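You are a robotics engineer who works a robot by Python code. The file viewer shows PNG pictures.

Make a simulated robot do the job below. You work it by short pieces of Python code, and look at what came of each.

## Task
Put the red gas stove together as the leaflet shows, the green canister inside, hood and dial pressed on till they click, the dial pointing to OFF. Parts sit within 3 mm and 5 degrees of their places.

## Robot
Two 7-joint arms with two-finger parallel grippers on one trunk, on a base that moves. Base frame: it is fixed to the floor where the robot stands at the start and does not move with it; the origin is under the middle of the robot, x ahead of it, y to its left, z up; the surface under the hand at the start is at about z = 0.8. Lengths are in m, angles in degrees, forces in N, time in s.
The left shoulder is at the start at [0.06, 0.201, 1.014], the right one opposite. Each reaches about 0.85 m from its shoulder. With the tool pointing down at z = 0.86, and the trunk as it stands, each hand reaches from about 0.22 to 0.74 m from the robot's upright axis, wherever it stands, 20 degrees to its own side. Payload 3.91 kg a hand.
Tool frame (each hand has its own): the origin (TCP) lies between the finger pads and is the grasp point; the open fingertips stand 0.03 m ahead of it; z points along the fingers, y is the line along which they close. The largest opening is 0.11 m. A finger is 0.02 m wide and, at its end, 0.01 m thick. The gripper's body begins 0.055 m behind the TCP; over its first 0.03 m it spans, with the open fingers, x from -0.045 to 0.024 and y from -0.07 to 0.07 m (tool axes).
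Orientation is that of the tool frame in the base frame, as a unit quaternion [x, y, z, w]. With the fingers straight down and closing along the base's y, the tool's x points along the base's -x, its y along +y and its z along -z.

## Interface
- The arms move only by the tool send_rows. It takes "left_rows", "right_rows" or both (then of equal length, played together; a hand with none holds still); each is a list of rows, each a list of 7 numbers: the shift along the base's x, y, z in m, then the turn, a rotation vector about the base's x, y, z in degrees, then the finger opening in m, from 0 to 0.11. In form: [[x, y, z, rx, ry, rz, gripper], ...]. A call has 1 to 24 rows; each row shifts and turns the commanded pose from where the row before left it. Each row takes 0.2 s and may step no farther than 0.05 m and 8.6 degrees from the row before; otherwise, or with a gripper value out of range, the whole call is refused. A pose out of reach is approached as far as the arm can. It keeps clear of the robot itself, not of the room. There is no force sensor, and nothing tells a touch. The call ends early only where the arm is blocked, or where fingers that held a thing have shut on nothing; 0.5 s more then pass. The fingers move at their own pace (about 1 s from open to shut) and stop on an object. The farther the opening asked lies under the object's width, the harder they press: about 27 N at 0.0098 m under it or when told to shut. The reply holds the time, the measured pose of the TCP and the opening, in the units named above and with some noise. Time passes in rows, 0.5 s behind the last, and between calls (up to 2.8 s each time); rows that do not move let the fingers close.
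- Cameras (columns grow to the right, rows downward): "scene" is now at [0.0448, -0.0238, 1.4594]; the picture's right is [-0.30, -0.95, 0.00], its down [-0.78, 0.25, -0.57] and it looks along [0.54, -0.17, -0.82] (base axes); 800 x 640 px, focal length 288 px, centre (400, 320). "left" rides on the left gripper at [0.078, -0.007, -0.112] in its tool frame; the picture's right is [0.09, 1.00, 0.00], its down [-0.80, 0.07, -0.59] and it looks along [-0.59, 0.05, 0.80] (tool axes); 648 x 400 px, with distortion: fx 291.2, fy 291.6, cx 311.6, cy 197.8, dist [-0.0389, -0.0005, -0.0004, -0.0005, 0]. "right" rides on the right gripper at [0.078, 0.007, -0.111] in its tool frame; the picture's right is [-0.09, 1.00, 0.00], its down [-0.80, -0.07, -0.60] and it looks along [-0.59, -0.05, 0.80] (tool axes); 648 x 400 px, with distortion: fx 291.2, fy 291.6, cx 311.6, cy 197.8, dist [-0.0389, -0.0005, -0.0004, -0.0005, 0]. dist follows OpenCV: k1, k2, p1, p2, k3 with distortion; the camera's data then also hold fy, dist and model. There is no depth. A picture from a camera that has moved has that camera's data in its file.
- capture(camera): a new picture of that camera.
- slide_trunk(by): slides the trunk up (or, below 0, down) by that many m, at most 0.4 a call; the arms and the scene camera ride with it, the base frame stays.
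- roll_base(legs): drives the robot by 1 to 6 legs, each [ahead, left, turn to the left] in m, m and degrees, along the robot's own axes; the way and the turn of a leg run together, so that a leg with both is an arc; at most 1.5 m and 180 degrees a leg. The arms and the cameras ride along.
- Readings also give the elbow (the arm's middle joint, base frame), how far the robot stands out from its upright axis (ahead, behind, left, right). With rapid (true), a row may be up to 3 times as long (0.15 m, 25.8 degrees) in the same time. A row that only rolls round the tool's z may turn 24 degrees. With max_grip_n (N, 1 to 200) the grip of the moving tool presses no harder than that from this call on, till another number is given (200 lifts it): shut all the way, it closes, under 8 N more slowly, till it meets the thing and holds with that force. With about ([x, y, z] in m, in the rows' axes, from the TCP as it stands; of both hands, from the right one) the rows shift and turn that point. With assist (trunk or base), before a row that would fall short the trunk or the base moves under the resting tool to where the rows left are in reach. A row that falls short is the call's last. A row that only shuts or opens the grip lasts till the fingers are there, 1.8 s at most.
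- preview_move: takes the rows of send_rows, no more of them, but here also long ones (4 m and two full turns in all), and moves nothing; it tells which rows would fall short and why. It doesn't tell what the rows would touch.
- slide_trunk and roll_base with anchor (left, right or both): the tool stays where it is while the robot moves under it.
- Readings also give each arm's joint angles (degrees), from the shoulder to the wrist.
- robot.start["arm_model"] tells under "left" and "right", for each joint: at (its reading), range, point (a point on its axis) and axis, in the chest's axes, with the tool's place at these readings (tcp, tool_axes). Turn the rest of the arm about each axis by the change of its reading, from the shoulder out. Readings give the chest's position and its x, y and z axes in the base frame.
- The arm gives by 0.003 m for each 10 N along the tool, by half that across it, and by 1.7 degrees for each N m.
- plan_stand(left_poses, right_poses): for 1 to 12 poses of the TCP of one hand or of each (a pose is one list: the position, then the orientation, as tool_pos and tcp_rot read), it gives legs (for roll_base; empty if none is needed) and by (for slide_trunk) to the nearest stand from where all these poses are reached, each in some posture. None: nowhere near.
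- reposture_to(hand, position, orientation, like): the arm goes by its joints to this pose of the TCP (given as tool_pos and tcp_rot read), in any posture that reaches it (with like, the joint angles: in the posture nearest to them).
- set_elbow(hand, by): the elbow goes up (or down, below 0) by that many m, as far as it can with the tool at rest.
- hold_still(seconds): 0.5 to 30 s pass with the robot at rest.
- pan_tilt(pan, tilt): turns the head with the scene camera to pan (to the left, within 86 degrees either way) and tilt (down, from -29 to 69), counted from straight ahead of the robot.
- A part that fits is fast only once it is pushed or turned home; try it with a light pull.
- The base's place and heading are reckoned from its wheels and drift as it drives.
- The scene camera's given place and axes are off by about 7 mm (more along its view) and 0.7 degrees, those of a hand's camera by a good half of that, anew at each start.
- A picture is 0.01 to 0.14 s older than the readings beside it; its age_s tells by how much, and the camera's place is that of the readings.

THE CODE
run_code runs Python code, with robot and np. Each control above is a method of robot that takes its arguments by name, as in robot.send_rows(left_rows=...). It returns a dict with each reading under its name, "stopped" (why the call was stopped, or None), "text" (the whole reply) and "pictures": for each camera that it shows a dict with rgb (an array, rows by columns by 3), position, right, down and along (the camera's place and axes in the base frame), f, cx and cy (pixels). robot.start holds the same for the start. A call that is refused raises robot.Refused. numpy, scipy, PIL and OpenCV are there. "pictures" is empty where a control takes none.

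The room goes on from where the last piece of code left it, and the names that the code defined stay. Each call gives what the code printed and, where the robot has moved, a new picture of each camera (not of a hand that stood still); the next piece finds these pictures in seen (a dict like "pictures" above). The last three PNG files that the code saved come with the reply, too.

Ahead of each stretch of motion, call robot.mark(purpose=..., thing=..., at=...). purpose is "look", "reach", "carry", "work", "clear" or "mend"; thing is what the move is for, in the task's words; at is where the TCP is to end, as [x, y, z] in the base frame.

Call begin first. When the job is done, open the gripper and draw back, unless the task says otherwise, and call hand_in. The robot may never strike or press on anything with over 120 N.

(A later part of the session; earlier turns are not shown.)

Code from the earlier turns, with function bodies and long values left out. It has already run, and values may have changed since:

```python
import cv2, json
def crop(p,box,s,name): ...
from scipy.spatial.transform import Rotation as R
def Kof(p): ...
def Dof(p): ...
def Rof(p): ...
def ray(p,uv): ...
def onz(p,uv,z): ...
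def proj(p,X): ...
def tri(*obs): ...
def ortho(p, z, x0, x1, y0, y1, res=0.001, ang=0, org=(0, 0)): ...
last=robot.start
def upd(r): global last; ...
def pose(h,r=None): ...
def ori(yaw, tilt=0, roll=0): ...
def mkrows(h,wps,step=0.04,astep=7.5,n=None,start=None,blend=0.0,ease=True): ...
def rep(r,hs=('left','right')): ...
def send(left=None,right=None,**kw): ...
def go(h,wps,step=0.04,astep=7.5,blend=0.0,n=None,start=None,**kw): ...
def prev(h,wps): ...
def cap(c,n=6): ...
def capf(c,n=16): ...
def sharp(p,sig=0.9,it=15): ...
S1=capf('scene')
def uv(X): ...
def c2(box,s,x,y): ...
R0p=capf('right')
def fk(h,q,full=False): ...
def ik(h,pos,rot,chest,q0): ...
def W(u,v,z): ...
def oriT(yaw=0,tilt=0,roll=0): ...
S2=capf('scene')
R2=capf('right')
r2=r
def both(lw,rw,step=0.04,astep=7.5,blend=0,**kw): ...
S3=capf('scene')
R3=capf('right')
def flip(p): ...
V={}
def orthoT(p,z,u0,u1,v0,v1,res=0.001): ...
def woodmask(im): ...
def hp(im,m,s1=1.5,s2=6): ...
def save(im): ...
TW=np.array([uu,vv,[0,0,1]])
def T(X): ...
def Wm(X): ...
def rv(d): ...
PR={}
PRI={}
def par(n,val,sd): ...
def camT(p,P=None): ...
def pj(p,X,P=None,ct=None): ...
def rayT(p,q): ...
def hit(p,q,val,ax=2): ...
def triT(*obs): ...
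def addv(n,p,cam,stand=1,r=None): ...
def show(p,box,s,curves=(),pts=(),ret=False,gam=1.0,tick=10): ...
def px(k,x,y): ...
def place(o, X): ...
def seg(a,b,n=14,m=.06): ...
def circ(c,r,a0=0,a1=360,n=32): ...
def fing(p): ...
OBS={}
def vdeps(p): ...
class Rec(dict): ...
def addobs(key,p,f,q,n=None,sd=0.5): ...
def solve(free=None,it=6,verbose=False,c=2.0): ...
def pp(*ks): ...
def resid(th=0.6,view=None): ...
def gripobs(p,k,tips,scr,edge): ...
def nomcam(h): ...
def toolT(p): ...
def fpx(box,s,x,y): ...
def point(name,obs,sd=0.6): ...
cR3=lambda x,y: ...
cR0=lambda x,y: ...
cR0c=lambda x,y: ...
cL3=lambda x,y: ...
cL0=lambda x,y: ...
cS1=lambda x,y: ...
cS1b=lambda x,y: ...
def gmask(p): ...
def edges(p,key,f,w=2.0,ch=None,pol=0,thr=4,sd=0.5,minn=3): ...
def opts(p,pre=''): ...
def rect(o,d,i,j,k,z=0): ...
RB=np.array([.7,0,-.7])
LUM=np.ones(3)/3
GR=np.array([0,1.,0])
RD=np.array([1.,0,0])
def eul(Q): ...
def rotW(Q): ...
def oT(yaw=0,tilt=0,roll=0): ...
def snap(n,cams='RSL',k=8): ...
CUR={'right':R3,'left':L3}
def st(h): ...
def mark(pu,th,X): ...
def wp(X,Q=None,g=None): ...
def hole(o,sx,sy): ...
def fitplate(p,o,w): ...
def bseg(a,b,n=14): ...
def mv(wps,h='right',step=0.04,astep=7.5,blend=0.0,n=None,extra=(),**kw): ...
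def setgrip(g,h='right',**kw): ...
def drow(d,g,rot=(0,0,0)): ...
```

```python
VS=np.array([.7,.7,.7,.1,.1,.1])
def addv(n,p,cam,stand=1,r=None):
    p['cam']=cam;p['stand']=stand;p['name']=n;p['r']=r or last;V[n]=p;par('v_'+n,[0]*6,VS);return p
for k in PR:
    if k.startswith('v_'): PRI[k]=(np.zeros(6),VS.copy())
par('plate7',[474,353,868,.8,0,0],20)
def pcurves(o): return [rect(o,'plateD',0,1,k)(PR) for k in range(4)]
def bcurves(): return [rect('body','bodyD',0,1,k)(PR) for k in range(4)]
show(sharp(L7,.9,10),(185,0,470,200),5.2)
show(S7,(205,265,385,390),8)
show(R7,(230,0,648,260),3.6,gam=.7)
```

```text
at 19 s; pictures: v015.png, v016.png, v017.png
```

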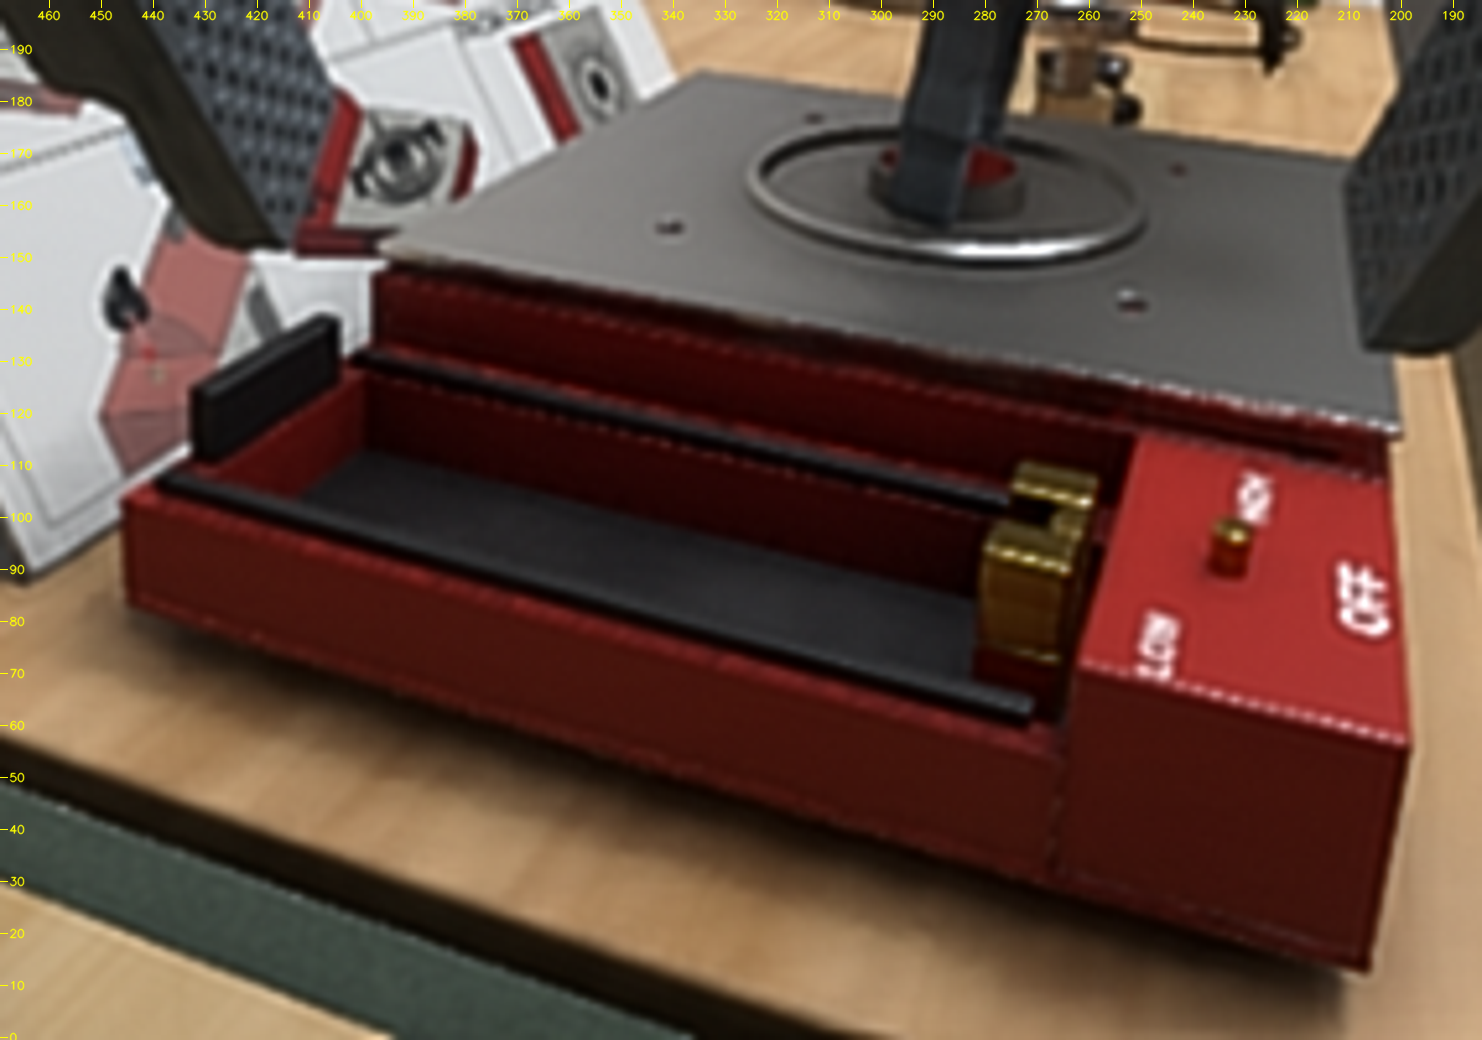

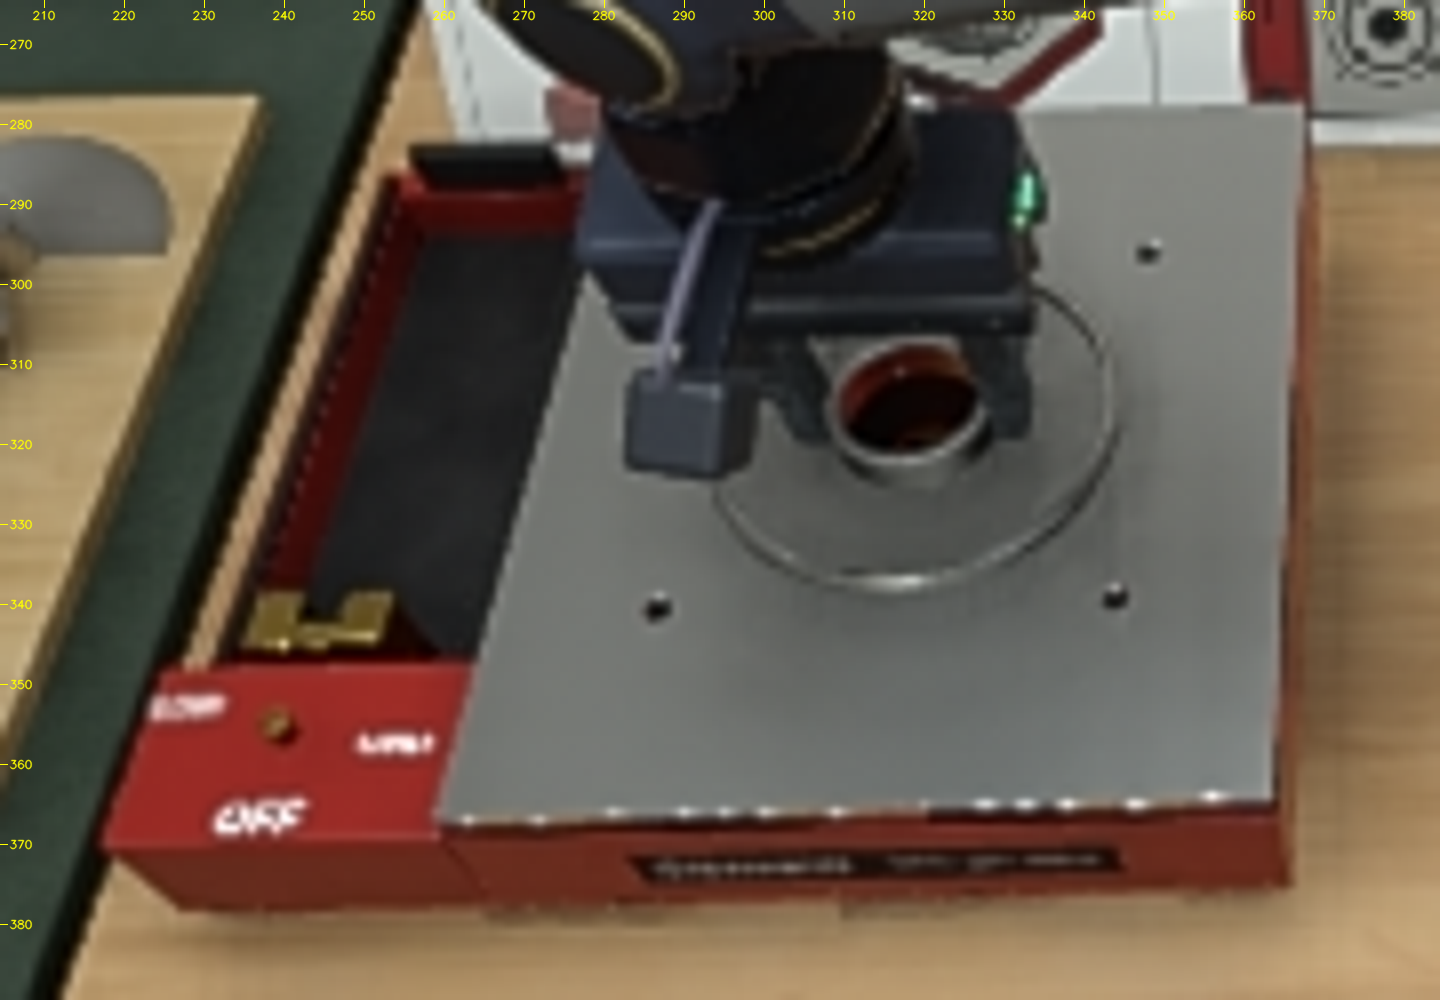

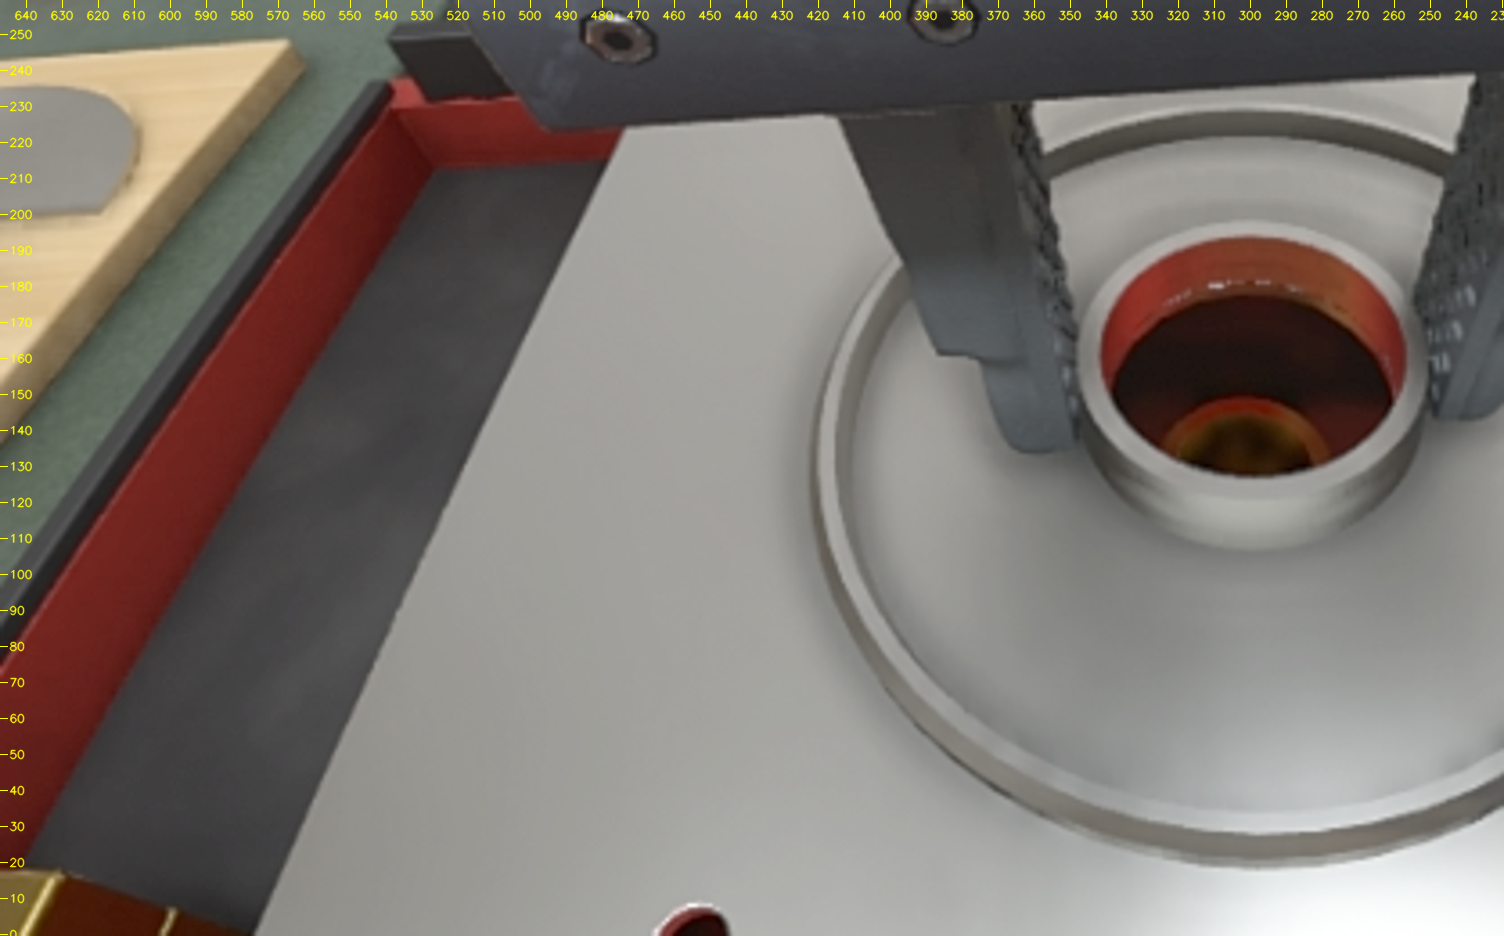

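```python
def tie(p,ref,box,z=830,th=2.5):
    g=lambda x:cv2.cvtColor(x['rgb'],cv2.COLOR_RGB2GRAY).astype('f4')
    def nz(a):
        a=np.log(a+12);a=a-cv2.GaussianBlur(a,(0,0),4);return np.clip(128+a*150,0,255).astype('u1')
    A,B=nz(g(ref)),nz(g(p));m=np.zeros(A.shape,'u1');m[box[1]:box[3],box[0]:box[2]]=1;m[cv2.dilate(gmask(ref),np.ones((13,13)))>0]=0
    a=cv2.goodFeaturesToTrack(A,300,.02,6,mask=m);b,s,e=cv2.calcOpticalFlowPyrLK(A,B,a,None,winSize=(13,13),maxLevel=1)
    a,b=a[:,0],b[:,0];ok=(s[:,0]>0)&(e[:,0]<6)&(np.linalg.norm(a-b,axis=1)<th);d=b-a;ok&=np.linalg.norm(d-np.median(d[ok],0),axis=1)<.7
    a,b=a[ok],b[ok];X=np.array([hit(ref,q,z) for q in a]);t,Rm=camT(ref);C=(X-t)@Rm
    def f(P): t,Rm=camT(ref,P);return C@Rm.T+t
    OBS[(p['name'],'tie')]=dict(res=lambda P:(pj(p,f(P),P)-b).ravel()/.4,deps=vdeps(p)+vdeps(ref),q=[],sd=.4)
    print('tie',p['name'],len(a),np.median(b-a,0))
tie(S7,S4,(140,170,700,400));tie(L7,L4,(190,5,500,150))
def hp_(o,sx,sy): return lambda P:place(P[o],np.array([sx,sy,0])*P['plateD'][2])
for k,(x,y),s in[(16,(657,608),(-1,1)),(16,(1115,598),(-1,-1)),(16,(1148,252),(1,-1)),(15,(670,228),(1,1)),(15,(1131,301),(-1,1)),(15,(813,118),(1,-1)),(15,(1177,168),(-1,-1))]:
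    p,q=px(k,x,y);addobs('hh%d%d'%s,p,hp_('plate7',*s),q,sd=.4)
S7['occ']=[[(274,262),(340,262),(340,322),(280,326),(280,306),(274,300)]]
BL_=np.array([0,0,1.])
for w in(4,2,1.5):
    fitplate(R7,'plate7',w);edges(R7,'pl2',rect('plate7','plateD',0,1,2),w,LUM,-1)
    for k in(0,2): edges(S7,'pl%d'%k,rect('plate7','plateD',0,1,k),min(w,2),GR,-1)
    edges(S7,'pl1',rect('plate7','plateD',0,1,1),min(w,2),GR,1)
    for k in(0,1,3): edges(L7,'pl%d'%k,rect('plate7','plateD',0,1,k),min(w,2),RD,1,thr=15,sd=.8)
    edges(R7,'sockO',lambda P:place(P['body'],circ([0,0,P['sockD'][2]],P['sockD'][0],-65,65,14)),min(w,3),RD,-1,sd=.5)
    solve(['plate7','v_R7','v_S7','v_L7'])
solve()
pp('plate7','body','v_R7','v_S7','v_L7','m_right','m_left','m_scene');resid(.4,['R7','S7','L7'])
show(R7,(230,90,380,220),7,[place(PR['body'],circ([0,0,PR['sockD'][2]],PR['sockD'][0]))],opts(R7),gam=.7)
```

```text
tie S7 88 [ 0.1381 -0.0618]
tie L7 42 [0.0701 0.4662]
plate7 [472.85 352.03 867.61   0.85   0.02   0.85] +- [0.53 0.45 0.76 0.12 0.11 0.13]
body [473.78 352.67 856.01   0.51] +- [0.52 0.44 0.83 0.08]
v_R7 [-0.15 -0.19 -0.11  0.05  0.02  0.01] +- [0.45 0.46 0.5  0.09 0.09 0.09]
v_S7 [ 0.17 -0.03 -0.18  0.01 -0.   -0.04] +- [0.52 0.51 0.47 0.05 0.05 0.06]
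v_L7 [-0.1   0.12  0.39 -0.03  0.08  0.01] +- [0.48 0.49 0.48 0.07 0.07 0.07]
m_right [ 5.85  0.82  4.23 -0.39  0.19 -0.18] +- [0.24 0.38 0.73 0.07 0.07 0.06]
m_left [ 0.65  1.96  0.27  0.26 -0.05 -0.57] +- [0.18 0.4  0.76 0.09 0.07 0.06]
m_scene [-3.81  3.22  3.9   0.26  0.03 -0.55] +- [1.35 1.68 1.2  0.12 0.1  0.09]
('L7', 'hh-11') 2 mean -0.26 rms 0.40
('L7', 'pl1') 11 mean 0.21 rms 0.57
at 19 s; pictures: v018.png
```

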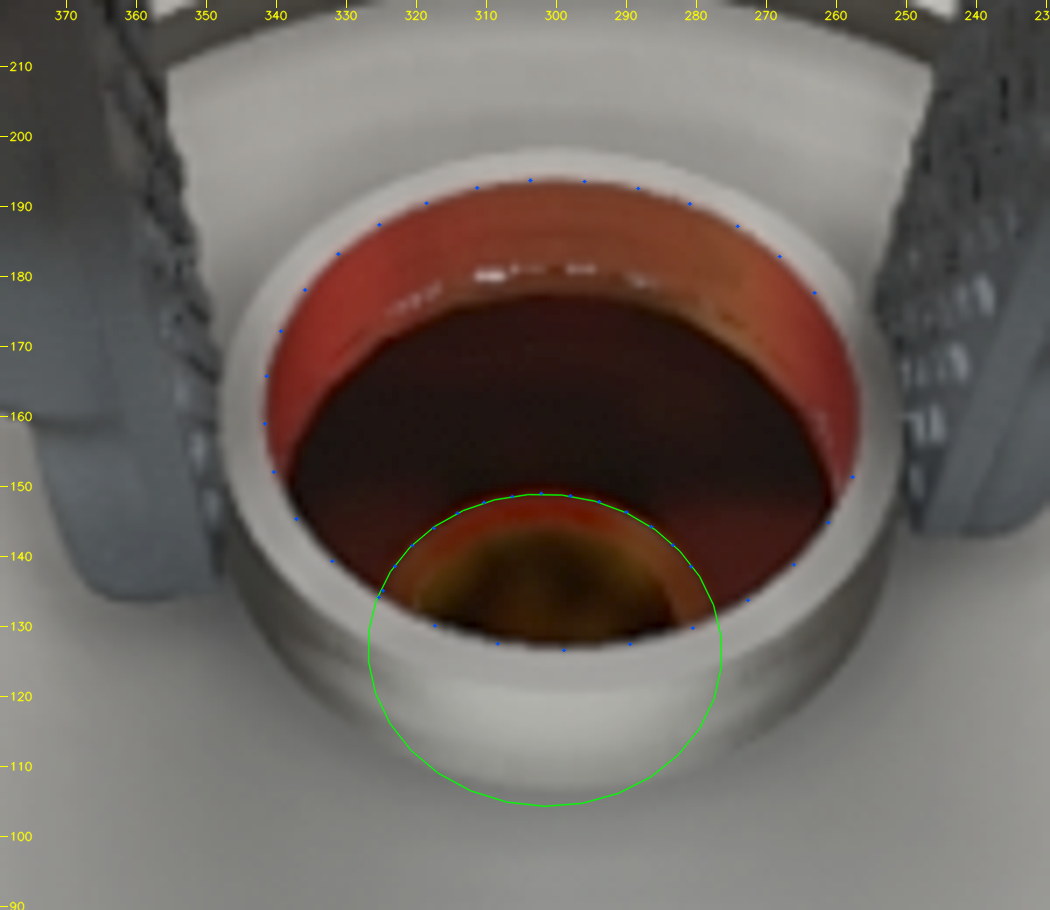

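```python
r=send(right=[drow([0.45,0.65,-1.0],0,[0,-0.85,-0.34]),drow([0,0,-3],0),drow([0,0,-3],0),drow([0,0,-3.2],0)])
snap(8)
def platefit(n,init):
    Rn,Sn,Ln=V['R%d'%n],V['S%d'%n],V['L%d'%n];o='plate%d'%n;par(o,init,20)
    tie(Sn,S4,(140,170,700,400));tie(Ln,L4,(190,5,500,150));Sn['occ']=[[(274,262),(340,262),(340,328),(280,330),(280,310),(274,304)]]
    for w in(4,2,1.5):
        fitplate(Rn,o,w);edges(Rn,'pl2',rect(o,'plateD',0,1,2),w,LUM,-1)
        for k in(0,2): edges(Sn,'pl%d'%k,rect(o,'plateD',0,1,k),min(w,2),GR,-1)
        edges(Sn,'pl1',rect(o,'plateD',0,1,1),min(w,2),GR,1)
        for k in(0,1,3): edges(Ln,'pl%d'%k,rect(o,'plateD',0,1,k),min(w,2),RD,1,thr=15,sd=.8)
        edges(Rn,'sockO',lambda P:place(P['body'],circ([0,0,P['sockD'][2]],P['sockD'][0],-65,65,14)),min(w,3),RD,-1,sd=.5)
        solve([o]+['v_%s%d'%(c,n) for c in 'RSL'])
    pp(o,'body','v_R%d'%n)
platefit(8,[473.8,352.7,858,.5,0,0])
show(sharp(L8,.9,10),(185,0,470,200),5.2)
```

```text
t 20.2 stopped None base [0.0445, 0.1609, -0.0] chest [0.0501, 0.1618, 1.0126]
  right [0.5514 0.2071 0.8918] yaw,tilt,roll [-15.79   8.56   0.03] gap 0.0509 J [-25.7, 53.1, 12.1, 81.6, -39.5, 58.5, 72.7]
R8 tool [471.29 354.22 891.58] [0.39 8.61 0.  ] gap 0.0509
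L8 tool [410.28 680.95 989.57] [-74.88  42.27   0.02] gap 0.1101
tie S8 90 [ 0.0904 -0.0799]
tie L8 47 [0.0938 0.3717]
plate8 [474.34 352.97 859.47   0.43   0.06   0.  ] +- [0.27 0.2  0.33 0.11 0.11 0.12]
body [473.78 352.67 856.01   0.51] +- [0.52 0.44 0.83 0.08]
v_R8 [-1.2   0.28 -1.17  0.03 -0.04 -0.02] +- [0.31 0.3  0.41 0.09 0.09 0.09]
at 20 s; pictures: scene, right, v019.png
```

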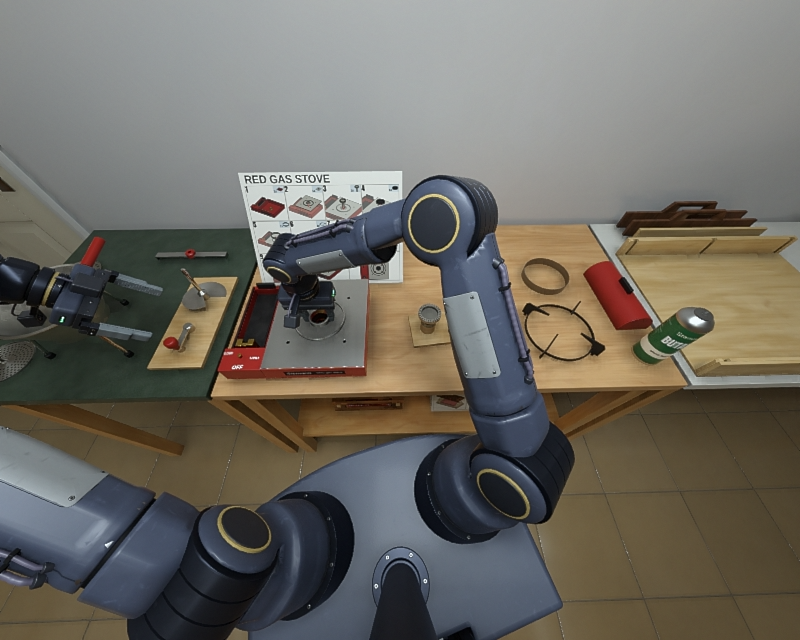

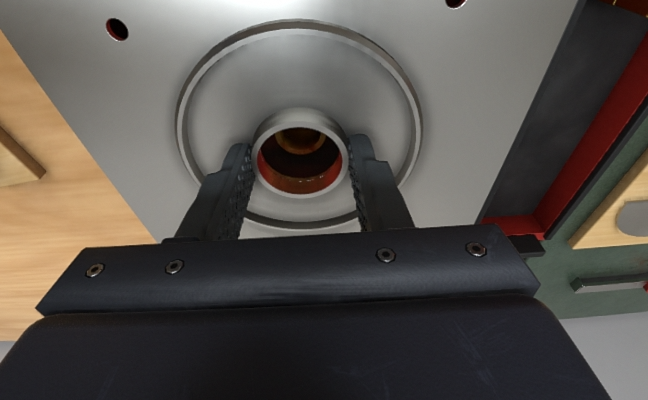

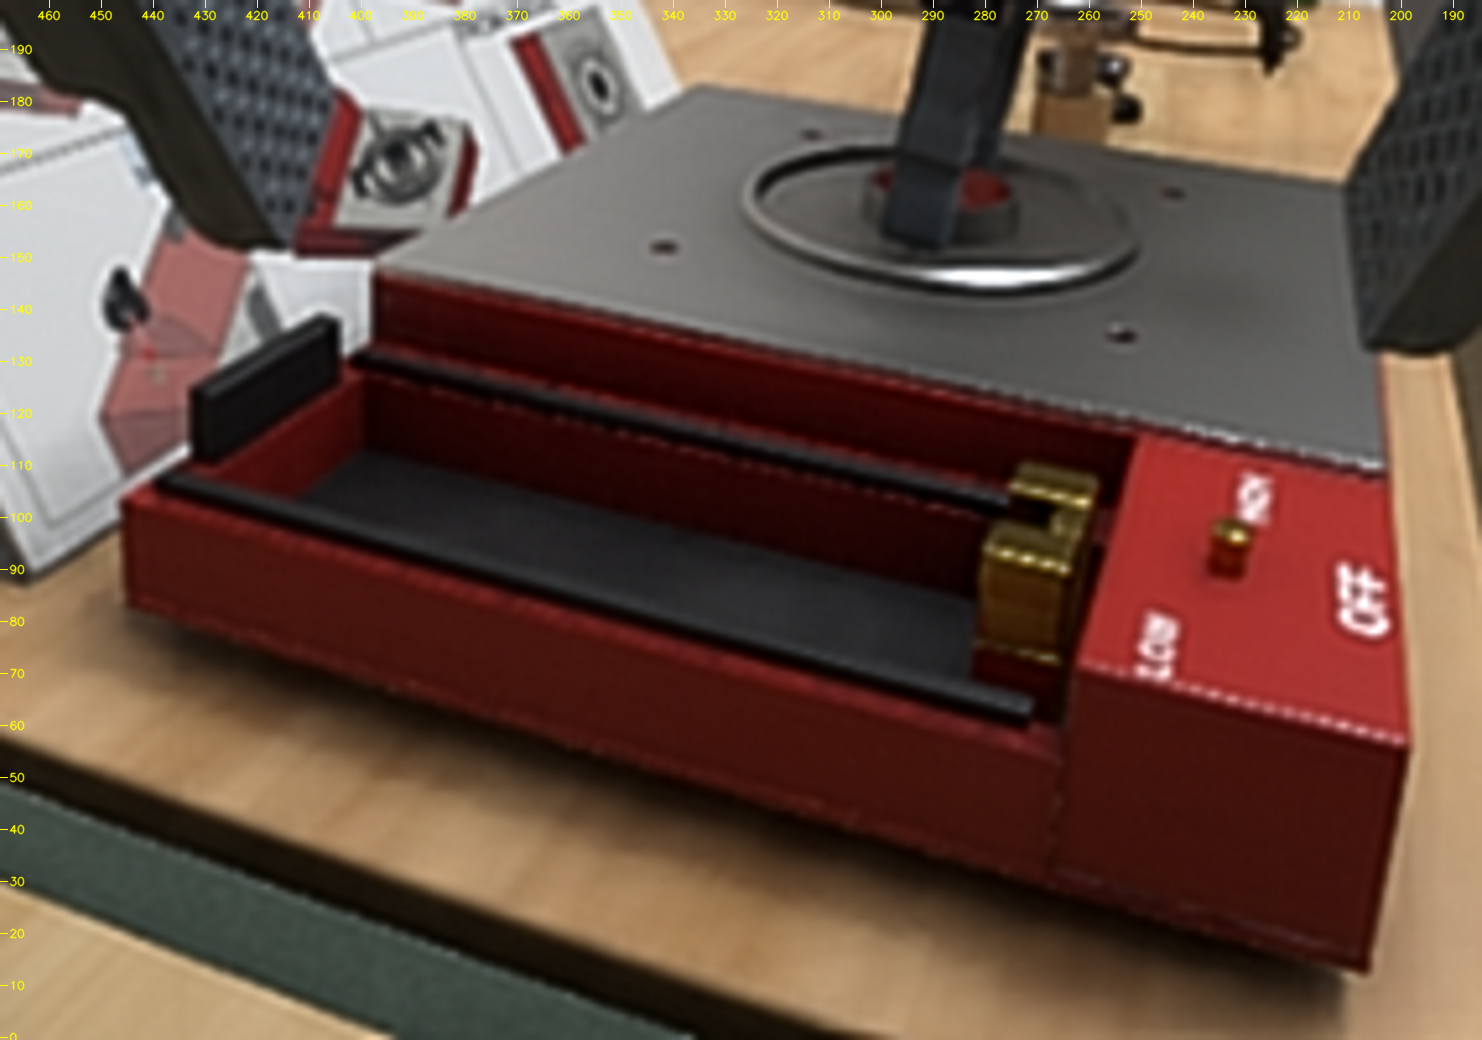

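```python
def st(h):
    p=CUR[h];t,Q=toolT(p);q,o=pose(h,p['r']);return (Wm(t)+q)/2,R.concatenate([rotW(Q),o]).mean()
mark('clear','top plate of the stove',[470,353,930])
r=send(right=[drow([0,0,-0.6],0),drow([0,0,0],0.075)])
mark('reach','burner',[475,78,895])
r=mv([wp([470,353,935]),wp([470,200,955]),wp([474,78,950],oT(0,0),0.08),wp([474,78,935])],blend=.6)
snap(9)
show(R9,(100,0,430,240),4.5)
show(sharp(L9,.9,10),(225,150,330,235),12)
```

```text
t 21.2 stopped None base [0.0445, 0.1608, -0.0] chest [0.0483, 0.1609, 1.0135]
  right [0.55   0.2079 0.892 ] yaw,tilt,roll [-15.79   8.56   0.03] gap 0.0748 J [-25.6, 53.0, 12.1, 81.7, -39.5, 58.5, 72.6]
t 23.7 stopped None base [0.0445, 0.1609, -0.0] chest [0.0483, 0.1604, 1.0135]
  right [ 0.4745 -0.0585  0.9329] yaw,tilt,roll [-15.98   0.05  -0.34] gap 0.0794 J [4.7, 21.4, 11.1, 107.2, -29.1, 57.4, 38.8]
R9 tool [472.66  75.51 932.94] [ 0.1   0.09 -0.19] gap 0.0794
L9 tool [410.29 680.55 989.53] [-74.88  42.26   0.02] gap 0.1101
at 24 s; pictures: scene, right, v020.png, v021.png
```

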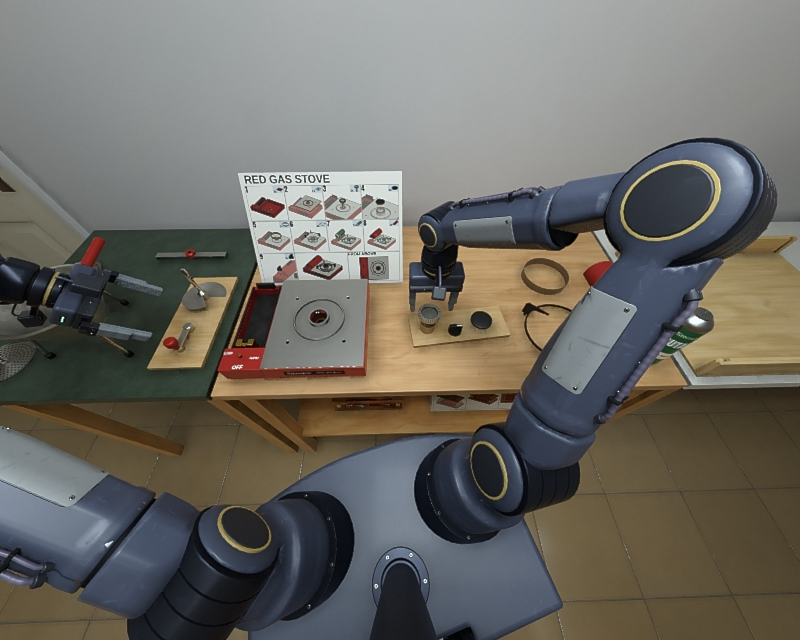

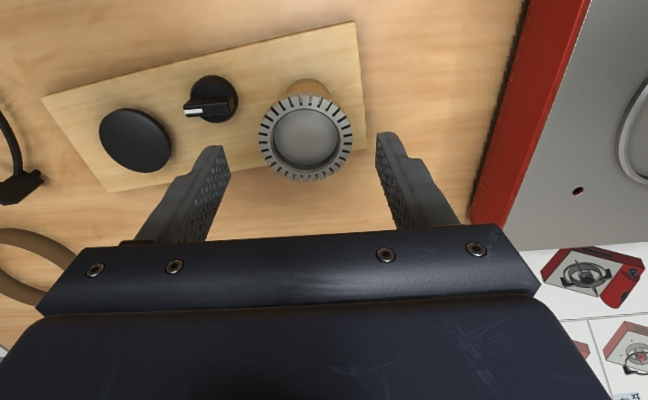

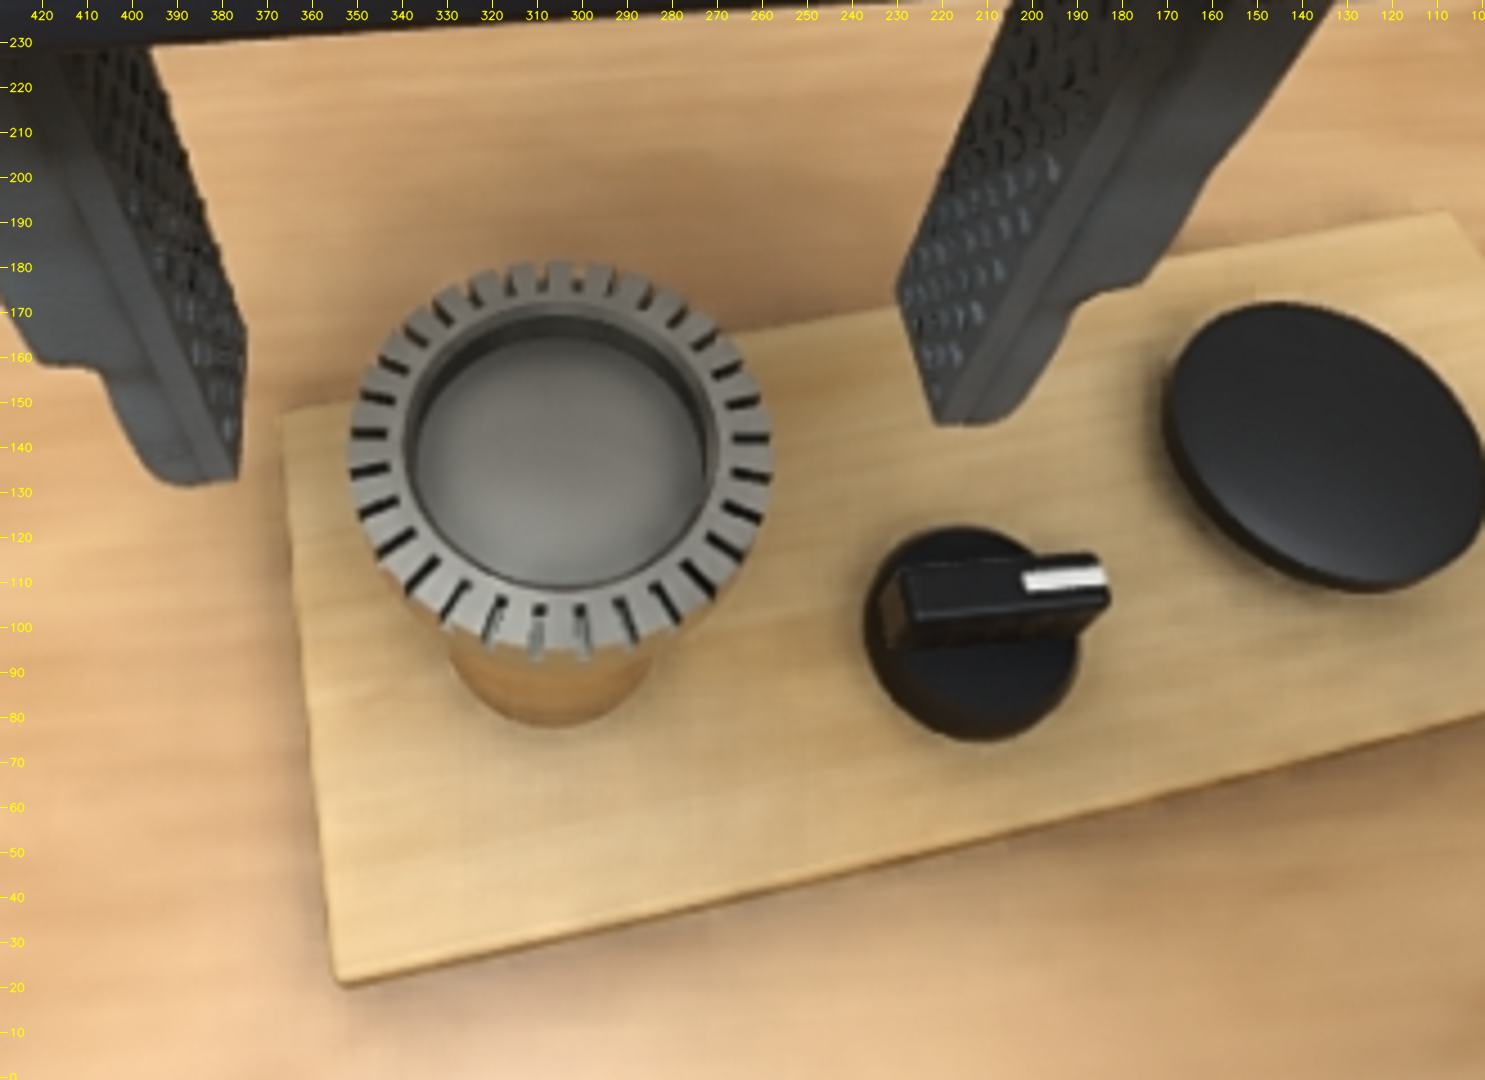

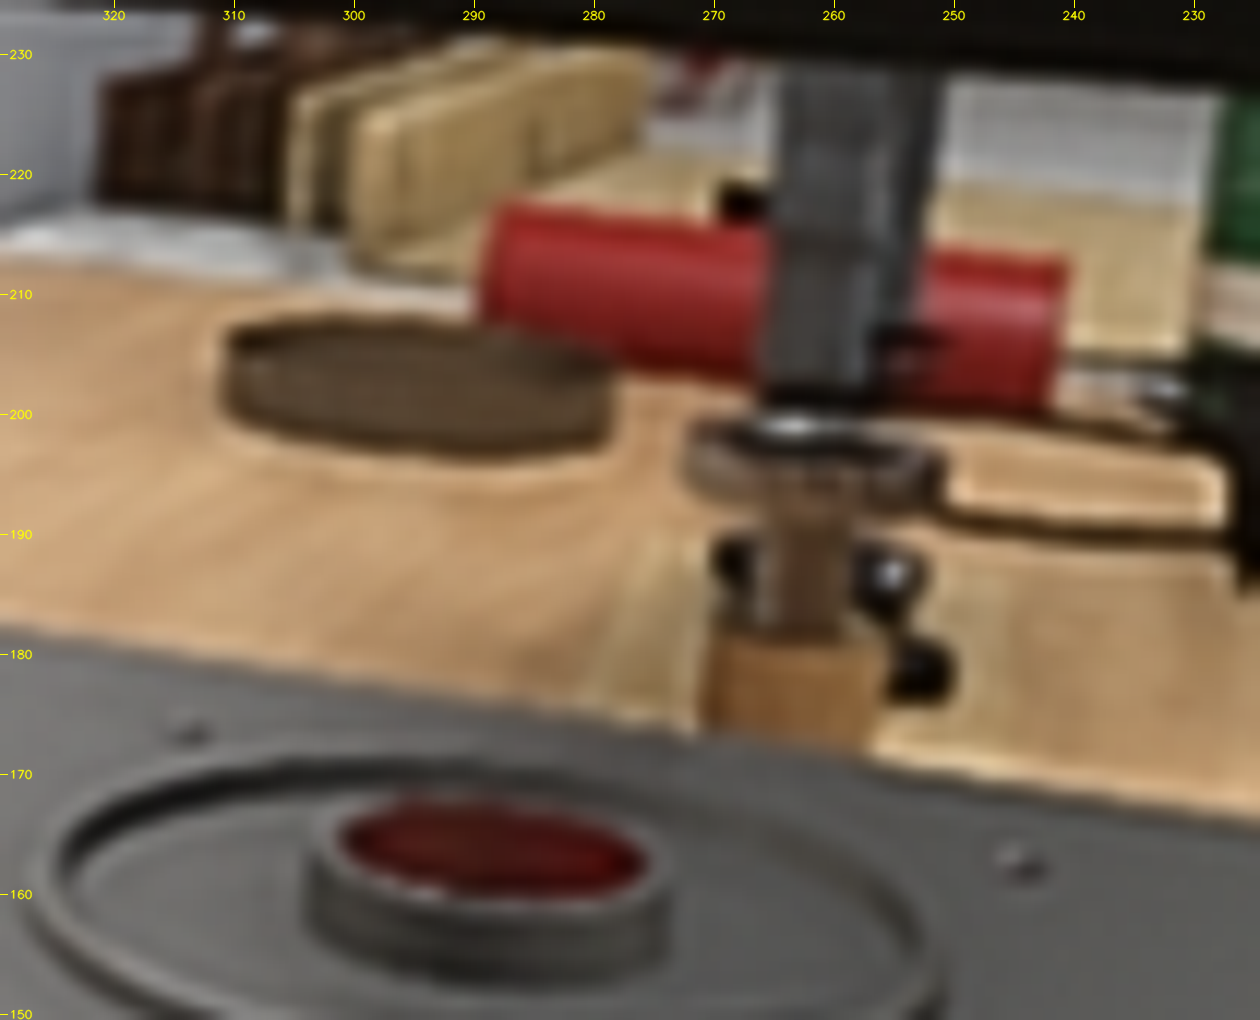

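```python
tie(S9,S4,(140,170,700,400));tie(L9,L4,(190,5,500,150))
for n,q in dict(bFL=(335,984),bBR=(1448,209)).items():
    p,qq=px(20,*q);addobs(n,p,lambda P,k='p_'+n:P[k],qq,sd=.6)
par('burn',[475,77.8,878],10);par('burnD',[29,20.5,-4.5],10)
par('cap',[492,-66,818],20);par('capD',[29],10)
PR['cap']=triT(px(20,1330,440),px(6,718,820),px(5,569,664),cR0(722,716))[0];print(PR['cap'])
par('plateS',PR['plate8'][:4],5)
for w in(3,2,1.5):
    for p in(R9,R2,R0p):
        edges(p,'burnO',lambda P:circ(P['burn'],P['burnD'][0],-80 if p is not R0p else 30,80 if p is not R0p else 150,24) if False else circ(P['burn'],P['burnD'][0],-80,100,24),w,RB,1)
        edges(p,'burnI',lambda P:circ(P['burn'],P['burnD'][1],90,270,20),w,LUM,1)
        edges(p,'cap',lambda P:circ(P['cap'],P['capD'][0],-90,60,20),w,LUM,1)
        for k in(0,1,2): edges(p,'bo%d'%k,rect('board','boardD',0,1,k),w,GR,-1,thr=3,sd=.7)
    for p in(S2,S1,S3):
        edges(p,'burnO',lambda P:circ(P['burn'],P['burnD'][0],-90,90,16),w,RB,1)
        edges(p,'cap',lambda P:circ(P['cap'],P['capD'][0],-100,70,16),w,LUM,1)
    edges(R9,'pl0',rect('plateS','plateD',0,1,0),w,GR,-1);edges(R9,'pl1',rect('plateS','plateD',0,1,1),w,GR,1,thr=15)
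    edges(R9,'hole1-1',hole('plateS',1,-1),w,BL_,1,thr=10,minn=8)
    for k in(0,2): edges(S9,'pl%d'%k,rect('plateS','plateD',0,1,k),min(w,2),GR,-1)
    edges(S9,'pl1',rect('plateS','plateD',0,1,1),min(w,2),GR,1,thr=15)
    edges(S9,'colI',lambda P:place(P['plateS'],circ([0,0,P['collar'][2]],P['collar'][1])),w,BL_,1)
    edges(L9,'colI',lambda P:place(P['plateS'],circ([0,0,P['collar'][2]],P['collar'][1])),w,BL_,1)
    for k in(0,1): edges(L9,'pl%d'%k,rect('plateS','plateD',0,1,k),min(w,2),RD,1,thr=15,sd=.8)
    solve(it=4)
pp('burn','burnD','cap','capD','board','plateS','body','v_R9','m_right');resid(.45,['R9','S9','L9'])
def toolC(p):
    t,Rm=camT(p);m=PR['m_'+p['cam']];Rn=Rm@rv(m[3:]).T;tn=t-Rn@m[:3];tc,Rc=nomcam(p['cam']);Q=Rn@Rc.T;return tn-Q@tc,Q
print(toolC(R9)[0],eul(toolC(R9)[1]))
b=PR['burn']
show(sharp(L9,.9,10),(235,165,290,215),18,[circ(b+[0,0,z],r) for r,z in((29,0),(29,-10),(10,-40),(19,-40))])
show(S2,(410,298,450,340),24,[circ(b+[0,0,z],r) for r,z in((29,0),(29,-10),(19,-40),(19,-70))])
show(R9,(90,60,370,200),5.5,[circ(b+[0,0,z],r) for r,z in((29,0),(29,-10),(19,-70))]+[circ(PR['cap']+[0,0,z],PR['capD'][0]) for z in(0,-5)],opts(R9),gam=.7)
```

```text
tie S9 145 [ 0.1403 -0.1126]
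tie L9 49 [0.3199 0.1975]
[491.5 -68.5 822.7]
burn [475.31  77.68 880.15] +- [0.6  0.4  0.95]
burnD [28.49 21.22 -4.5 ] +- [ 0.19  0.17 10.  ]
cap [492.31 -68.32 823.18] +- [0.82 0.55 1.04]
capD [28.52] +- [0.36]
board [484.94  -6.53 810.21   6.67] +- [9.76 1.23 1.06 0.15]
plateS [474.33 353.92 859.79   0.58] +- [0.55 0.45 0.71 0.14]
body [473.87 352.89 856.19   0.51] +- [0.45 0.37 0.73 0.08]
v_R9 [ 0.17 -0.86 -0.12  0.    0.04 -0.07] +- [0.42 0.41 0.44 0.08 0.07 0.07]
m_right [ 5.8   0.79  3.75 -0.41  0.21 -0.2 ] +- [0.22 0.37 0.69 0.07 0.06 0.05]
('L9', 'colI') 32 mean 0.60 rms 0.63
[471.9236  75.8314 932.5257] [ 0.17  0.08 -0.2 ]
at 24 s; pictures: v022.png, v023.png, v024.png
```

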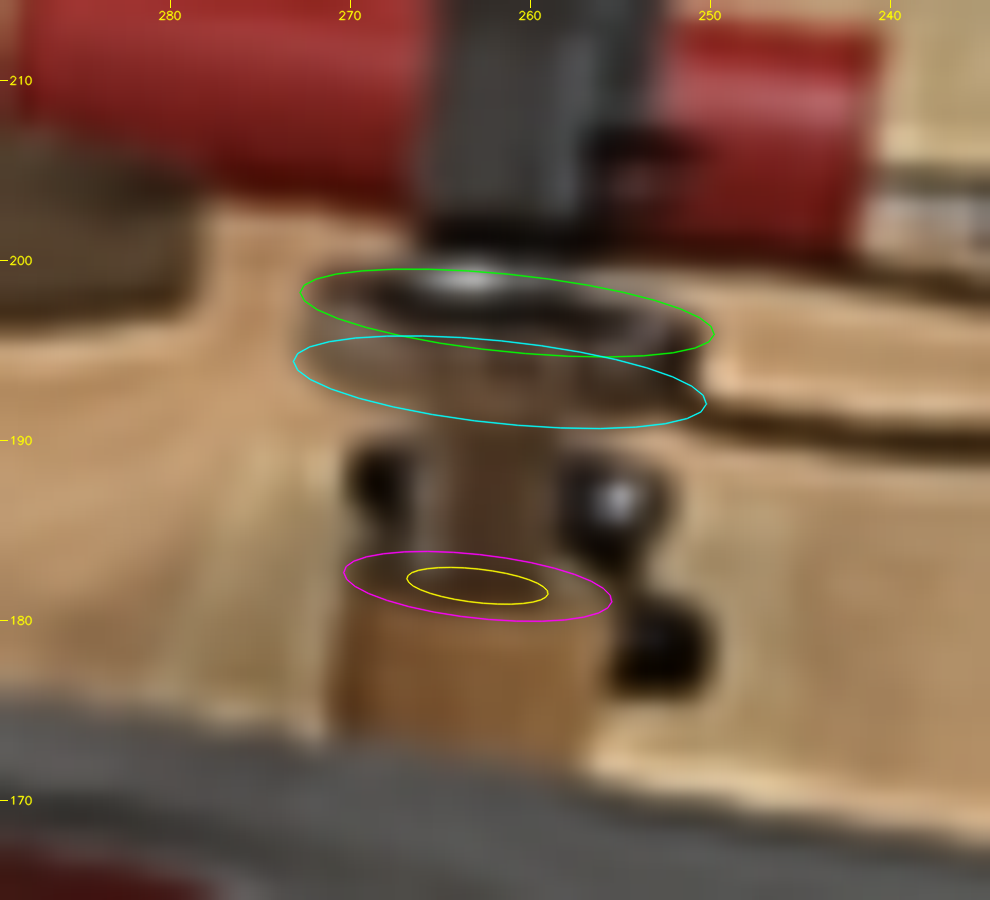

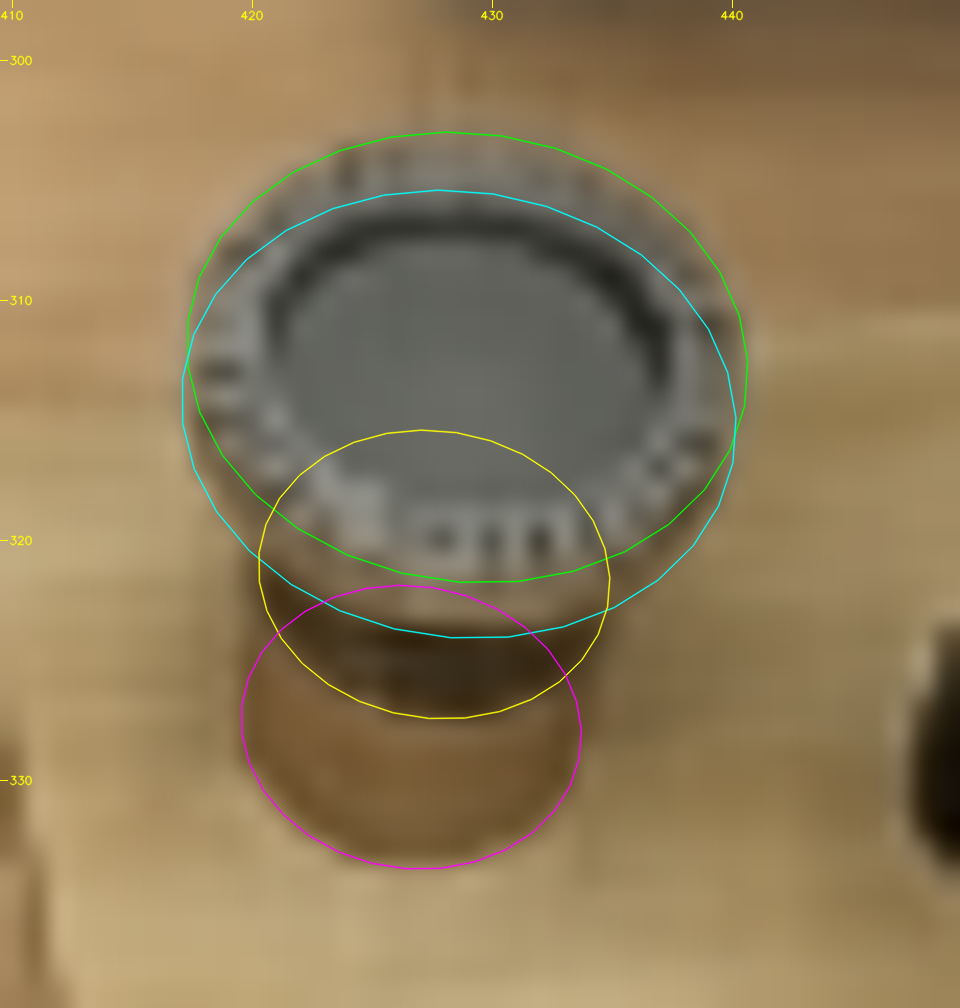

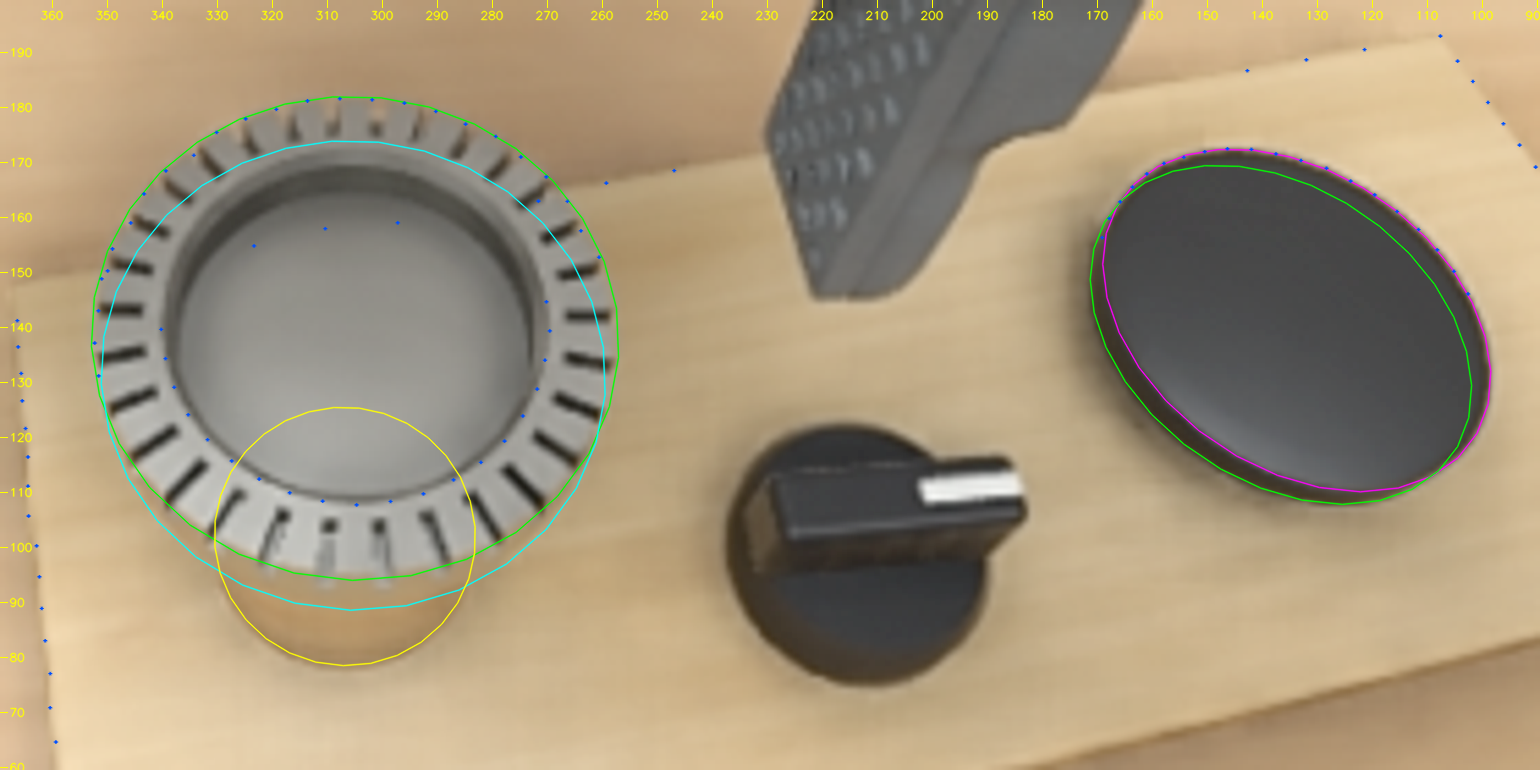

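```python
def st(h):
    p=CUR[h]
    if any(k[0]==p['name'] for k in OBS) and np.any(PR['v_'+p['name']]): t,Q=toolC(p);return Wm(t),rotW(Q)
    t,Q=toolT(p);q,o=pose(h,p['r']);return (Wm(t)+q)/2,R.concatenate([rotW(Q),o]).mean()
def mvf(start,wps,h='right',step=0.04,astep=7.5,blend=0.0,extra=(),**kw):
    rows=mkrows(h,wps,step,astep,blend=blend,start=(Wm(start[0]),rotW(start[1])))+[list(e) for e in extra]
    return send(**{h:rows},**kw)
g0=np.array([475.3,77.7,898.2])
mark('reach','burner',g0)
r=mv([wp(g0+[0,0,15],oT(0,0)),wp(g0)],step=0.015,extra=[drow([0,0,0],0)])
snap(10,'R')
if 0.053<last['right_finger_gap']<0.06:
    mark('carry','burner',[473.9,352.9,903])
    r=mvf((g0,oT()),[wp(g0+[0,0,45]),wp(g0+[0,15,82]),wp([473.9,351.6,982]),wp([473.9,351.6,968])],step=0.03,blend=.4)
    snap(11)
    show(sharp(L11,.9,10),(240,135,340,225),11)
    show(R11,(200,0,400,200),5,gam=.8)
    show(S11,(280,270,360,345),12)
```

```text
t 26.0 stopped None base [0.0445, 0.1609, -0.0] chest [0.0484, 0.1604, 1.0135]
  right [ 0.4782 -0.057   0.8976] yaw,tilt,roll [-16.1   -0.11  -0.02] gap 0.0562 J [5.1, 25.7, 9.5, 108.3, -31.1, 52.1, 40.2]
R10 tool [476.26  78.48 897.61] [ 0.12 -0.07 -0.07] gap 0.0562
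t 29.1 stopped None base [0.0445, 0.1609, -0.0] chest [0.0487, 0.161, 1.0137]
  right [0.5541 0.2076 0.969 ] yaw,tilt,roll [-16.1   -0.1   -0.13] gap 0.0562 J [-24.5, 50.5, 15.4, 69.8, -28.9, 75.5, 62.7]
R11 tool [474.53 351.78 968.32] [ 0.01 -0.28 -0.05] gap 0.0562
L11 tool [410.32 680.76 989.45] [-74.88  42.26   0.01] gap 0.1101
at 29 s; pictures: scene, right, v025.png, v026.png, v027.png
```

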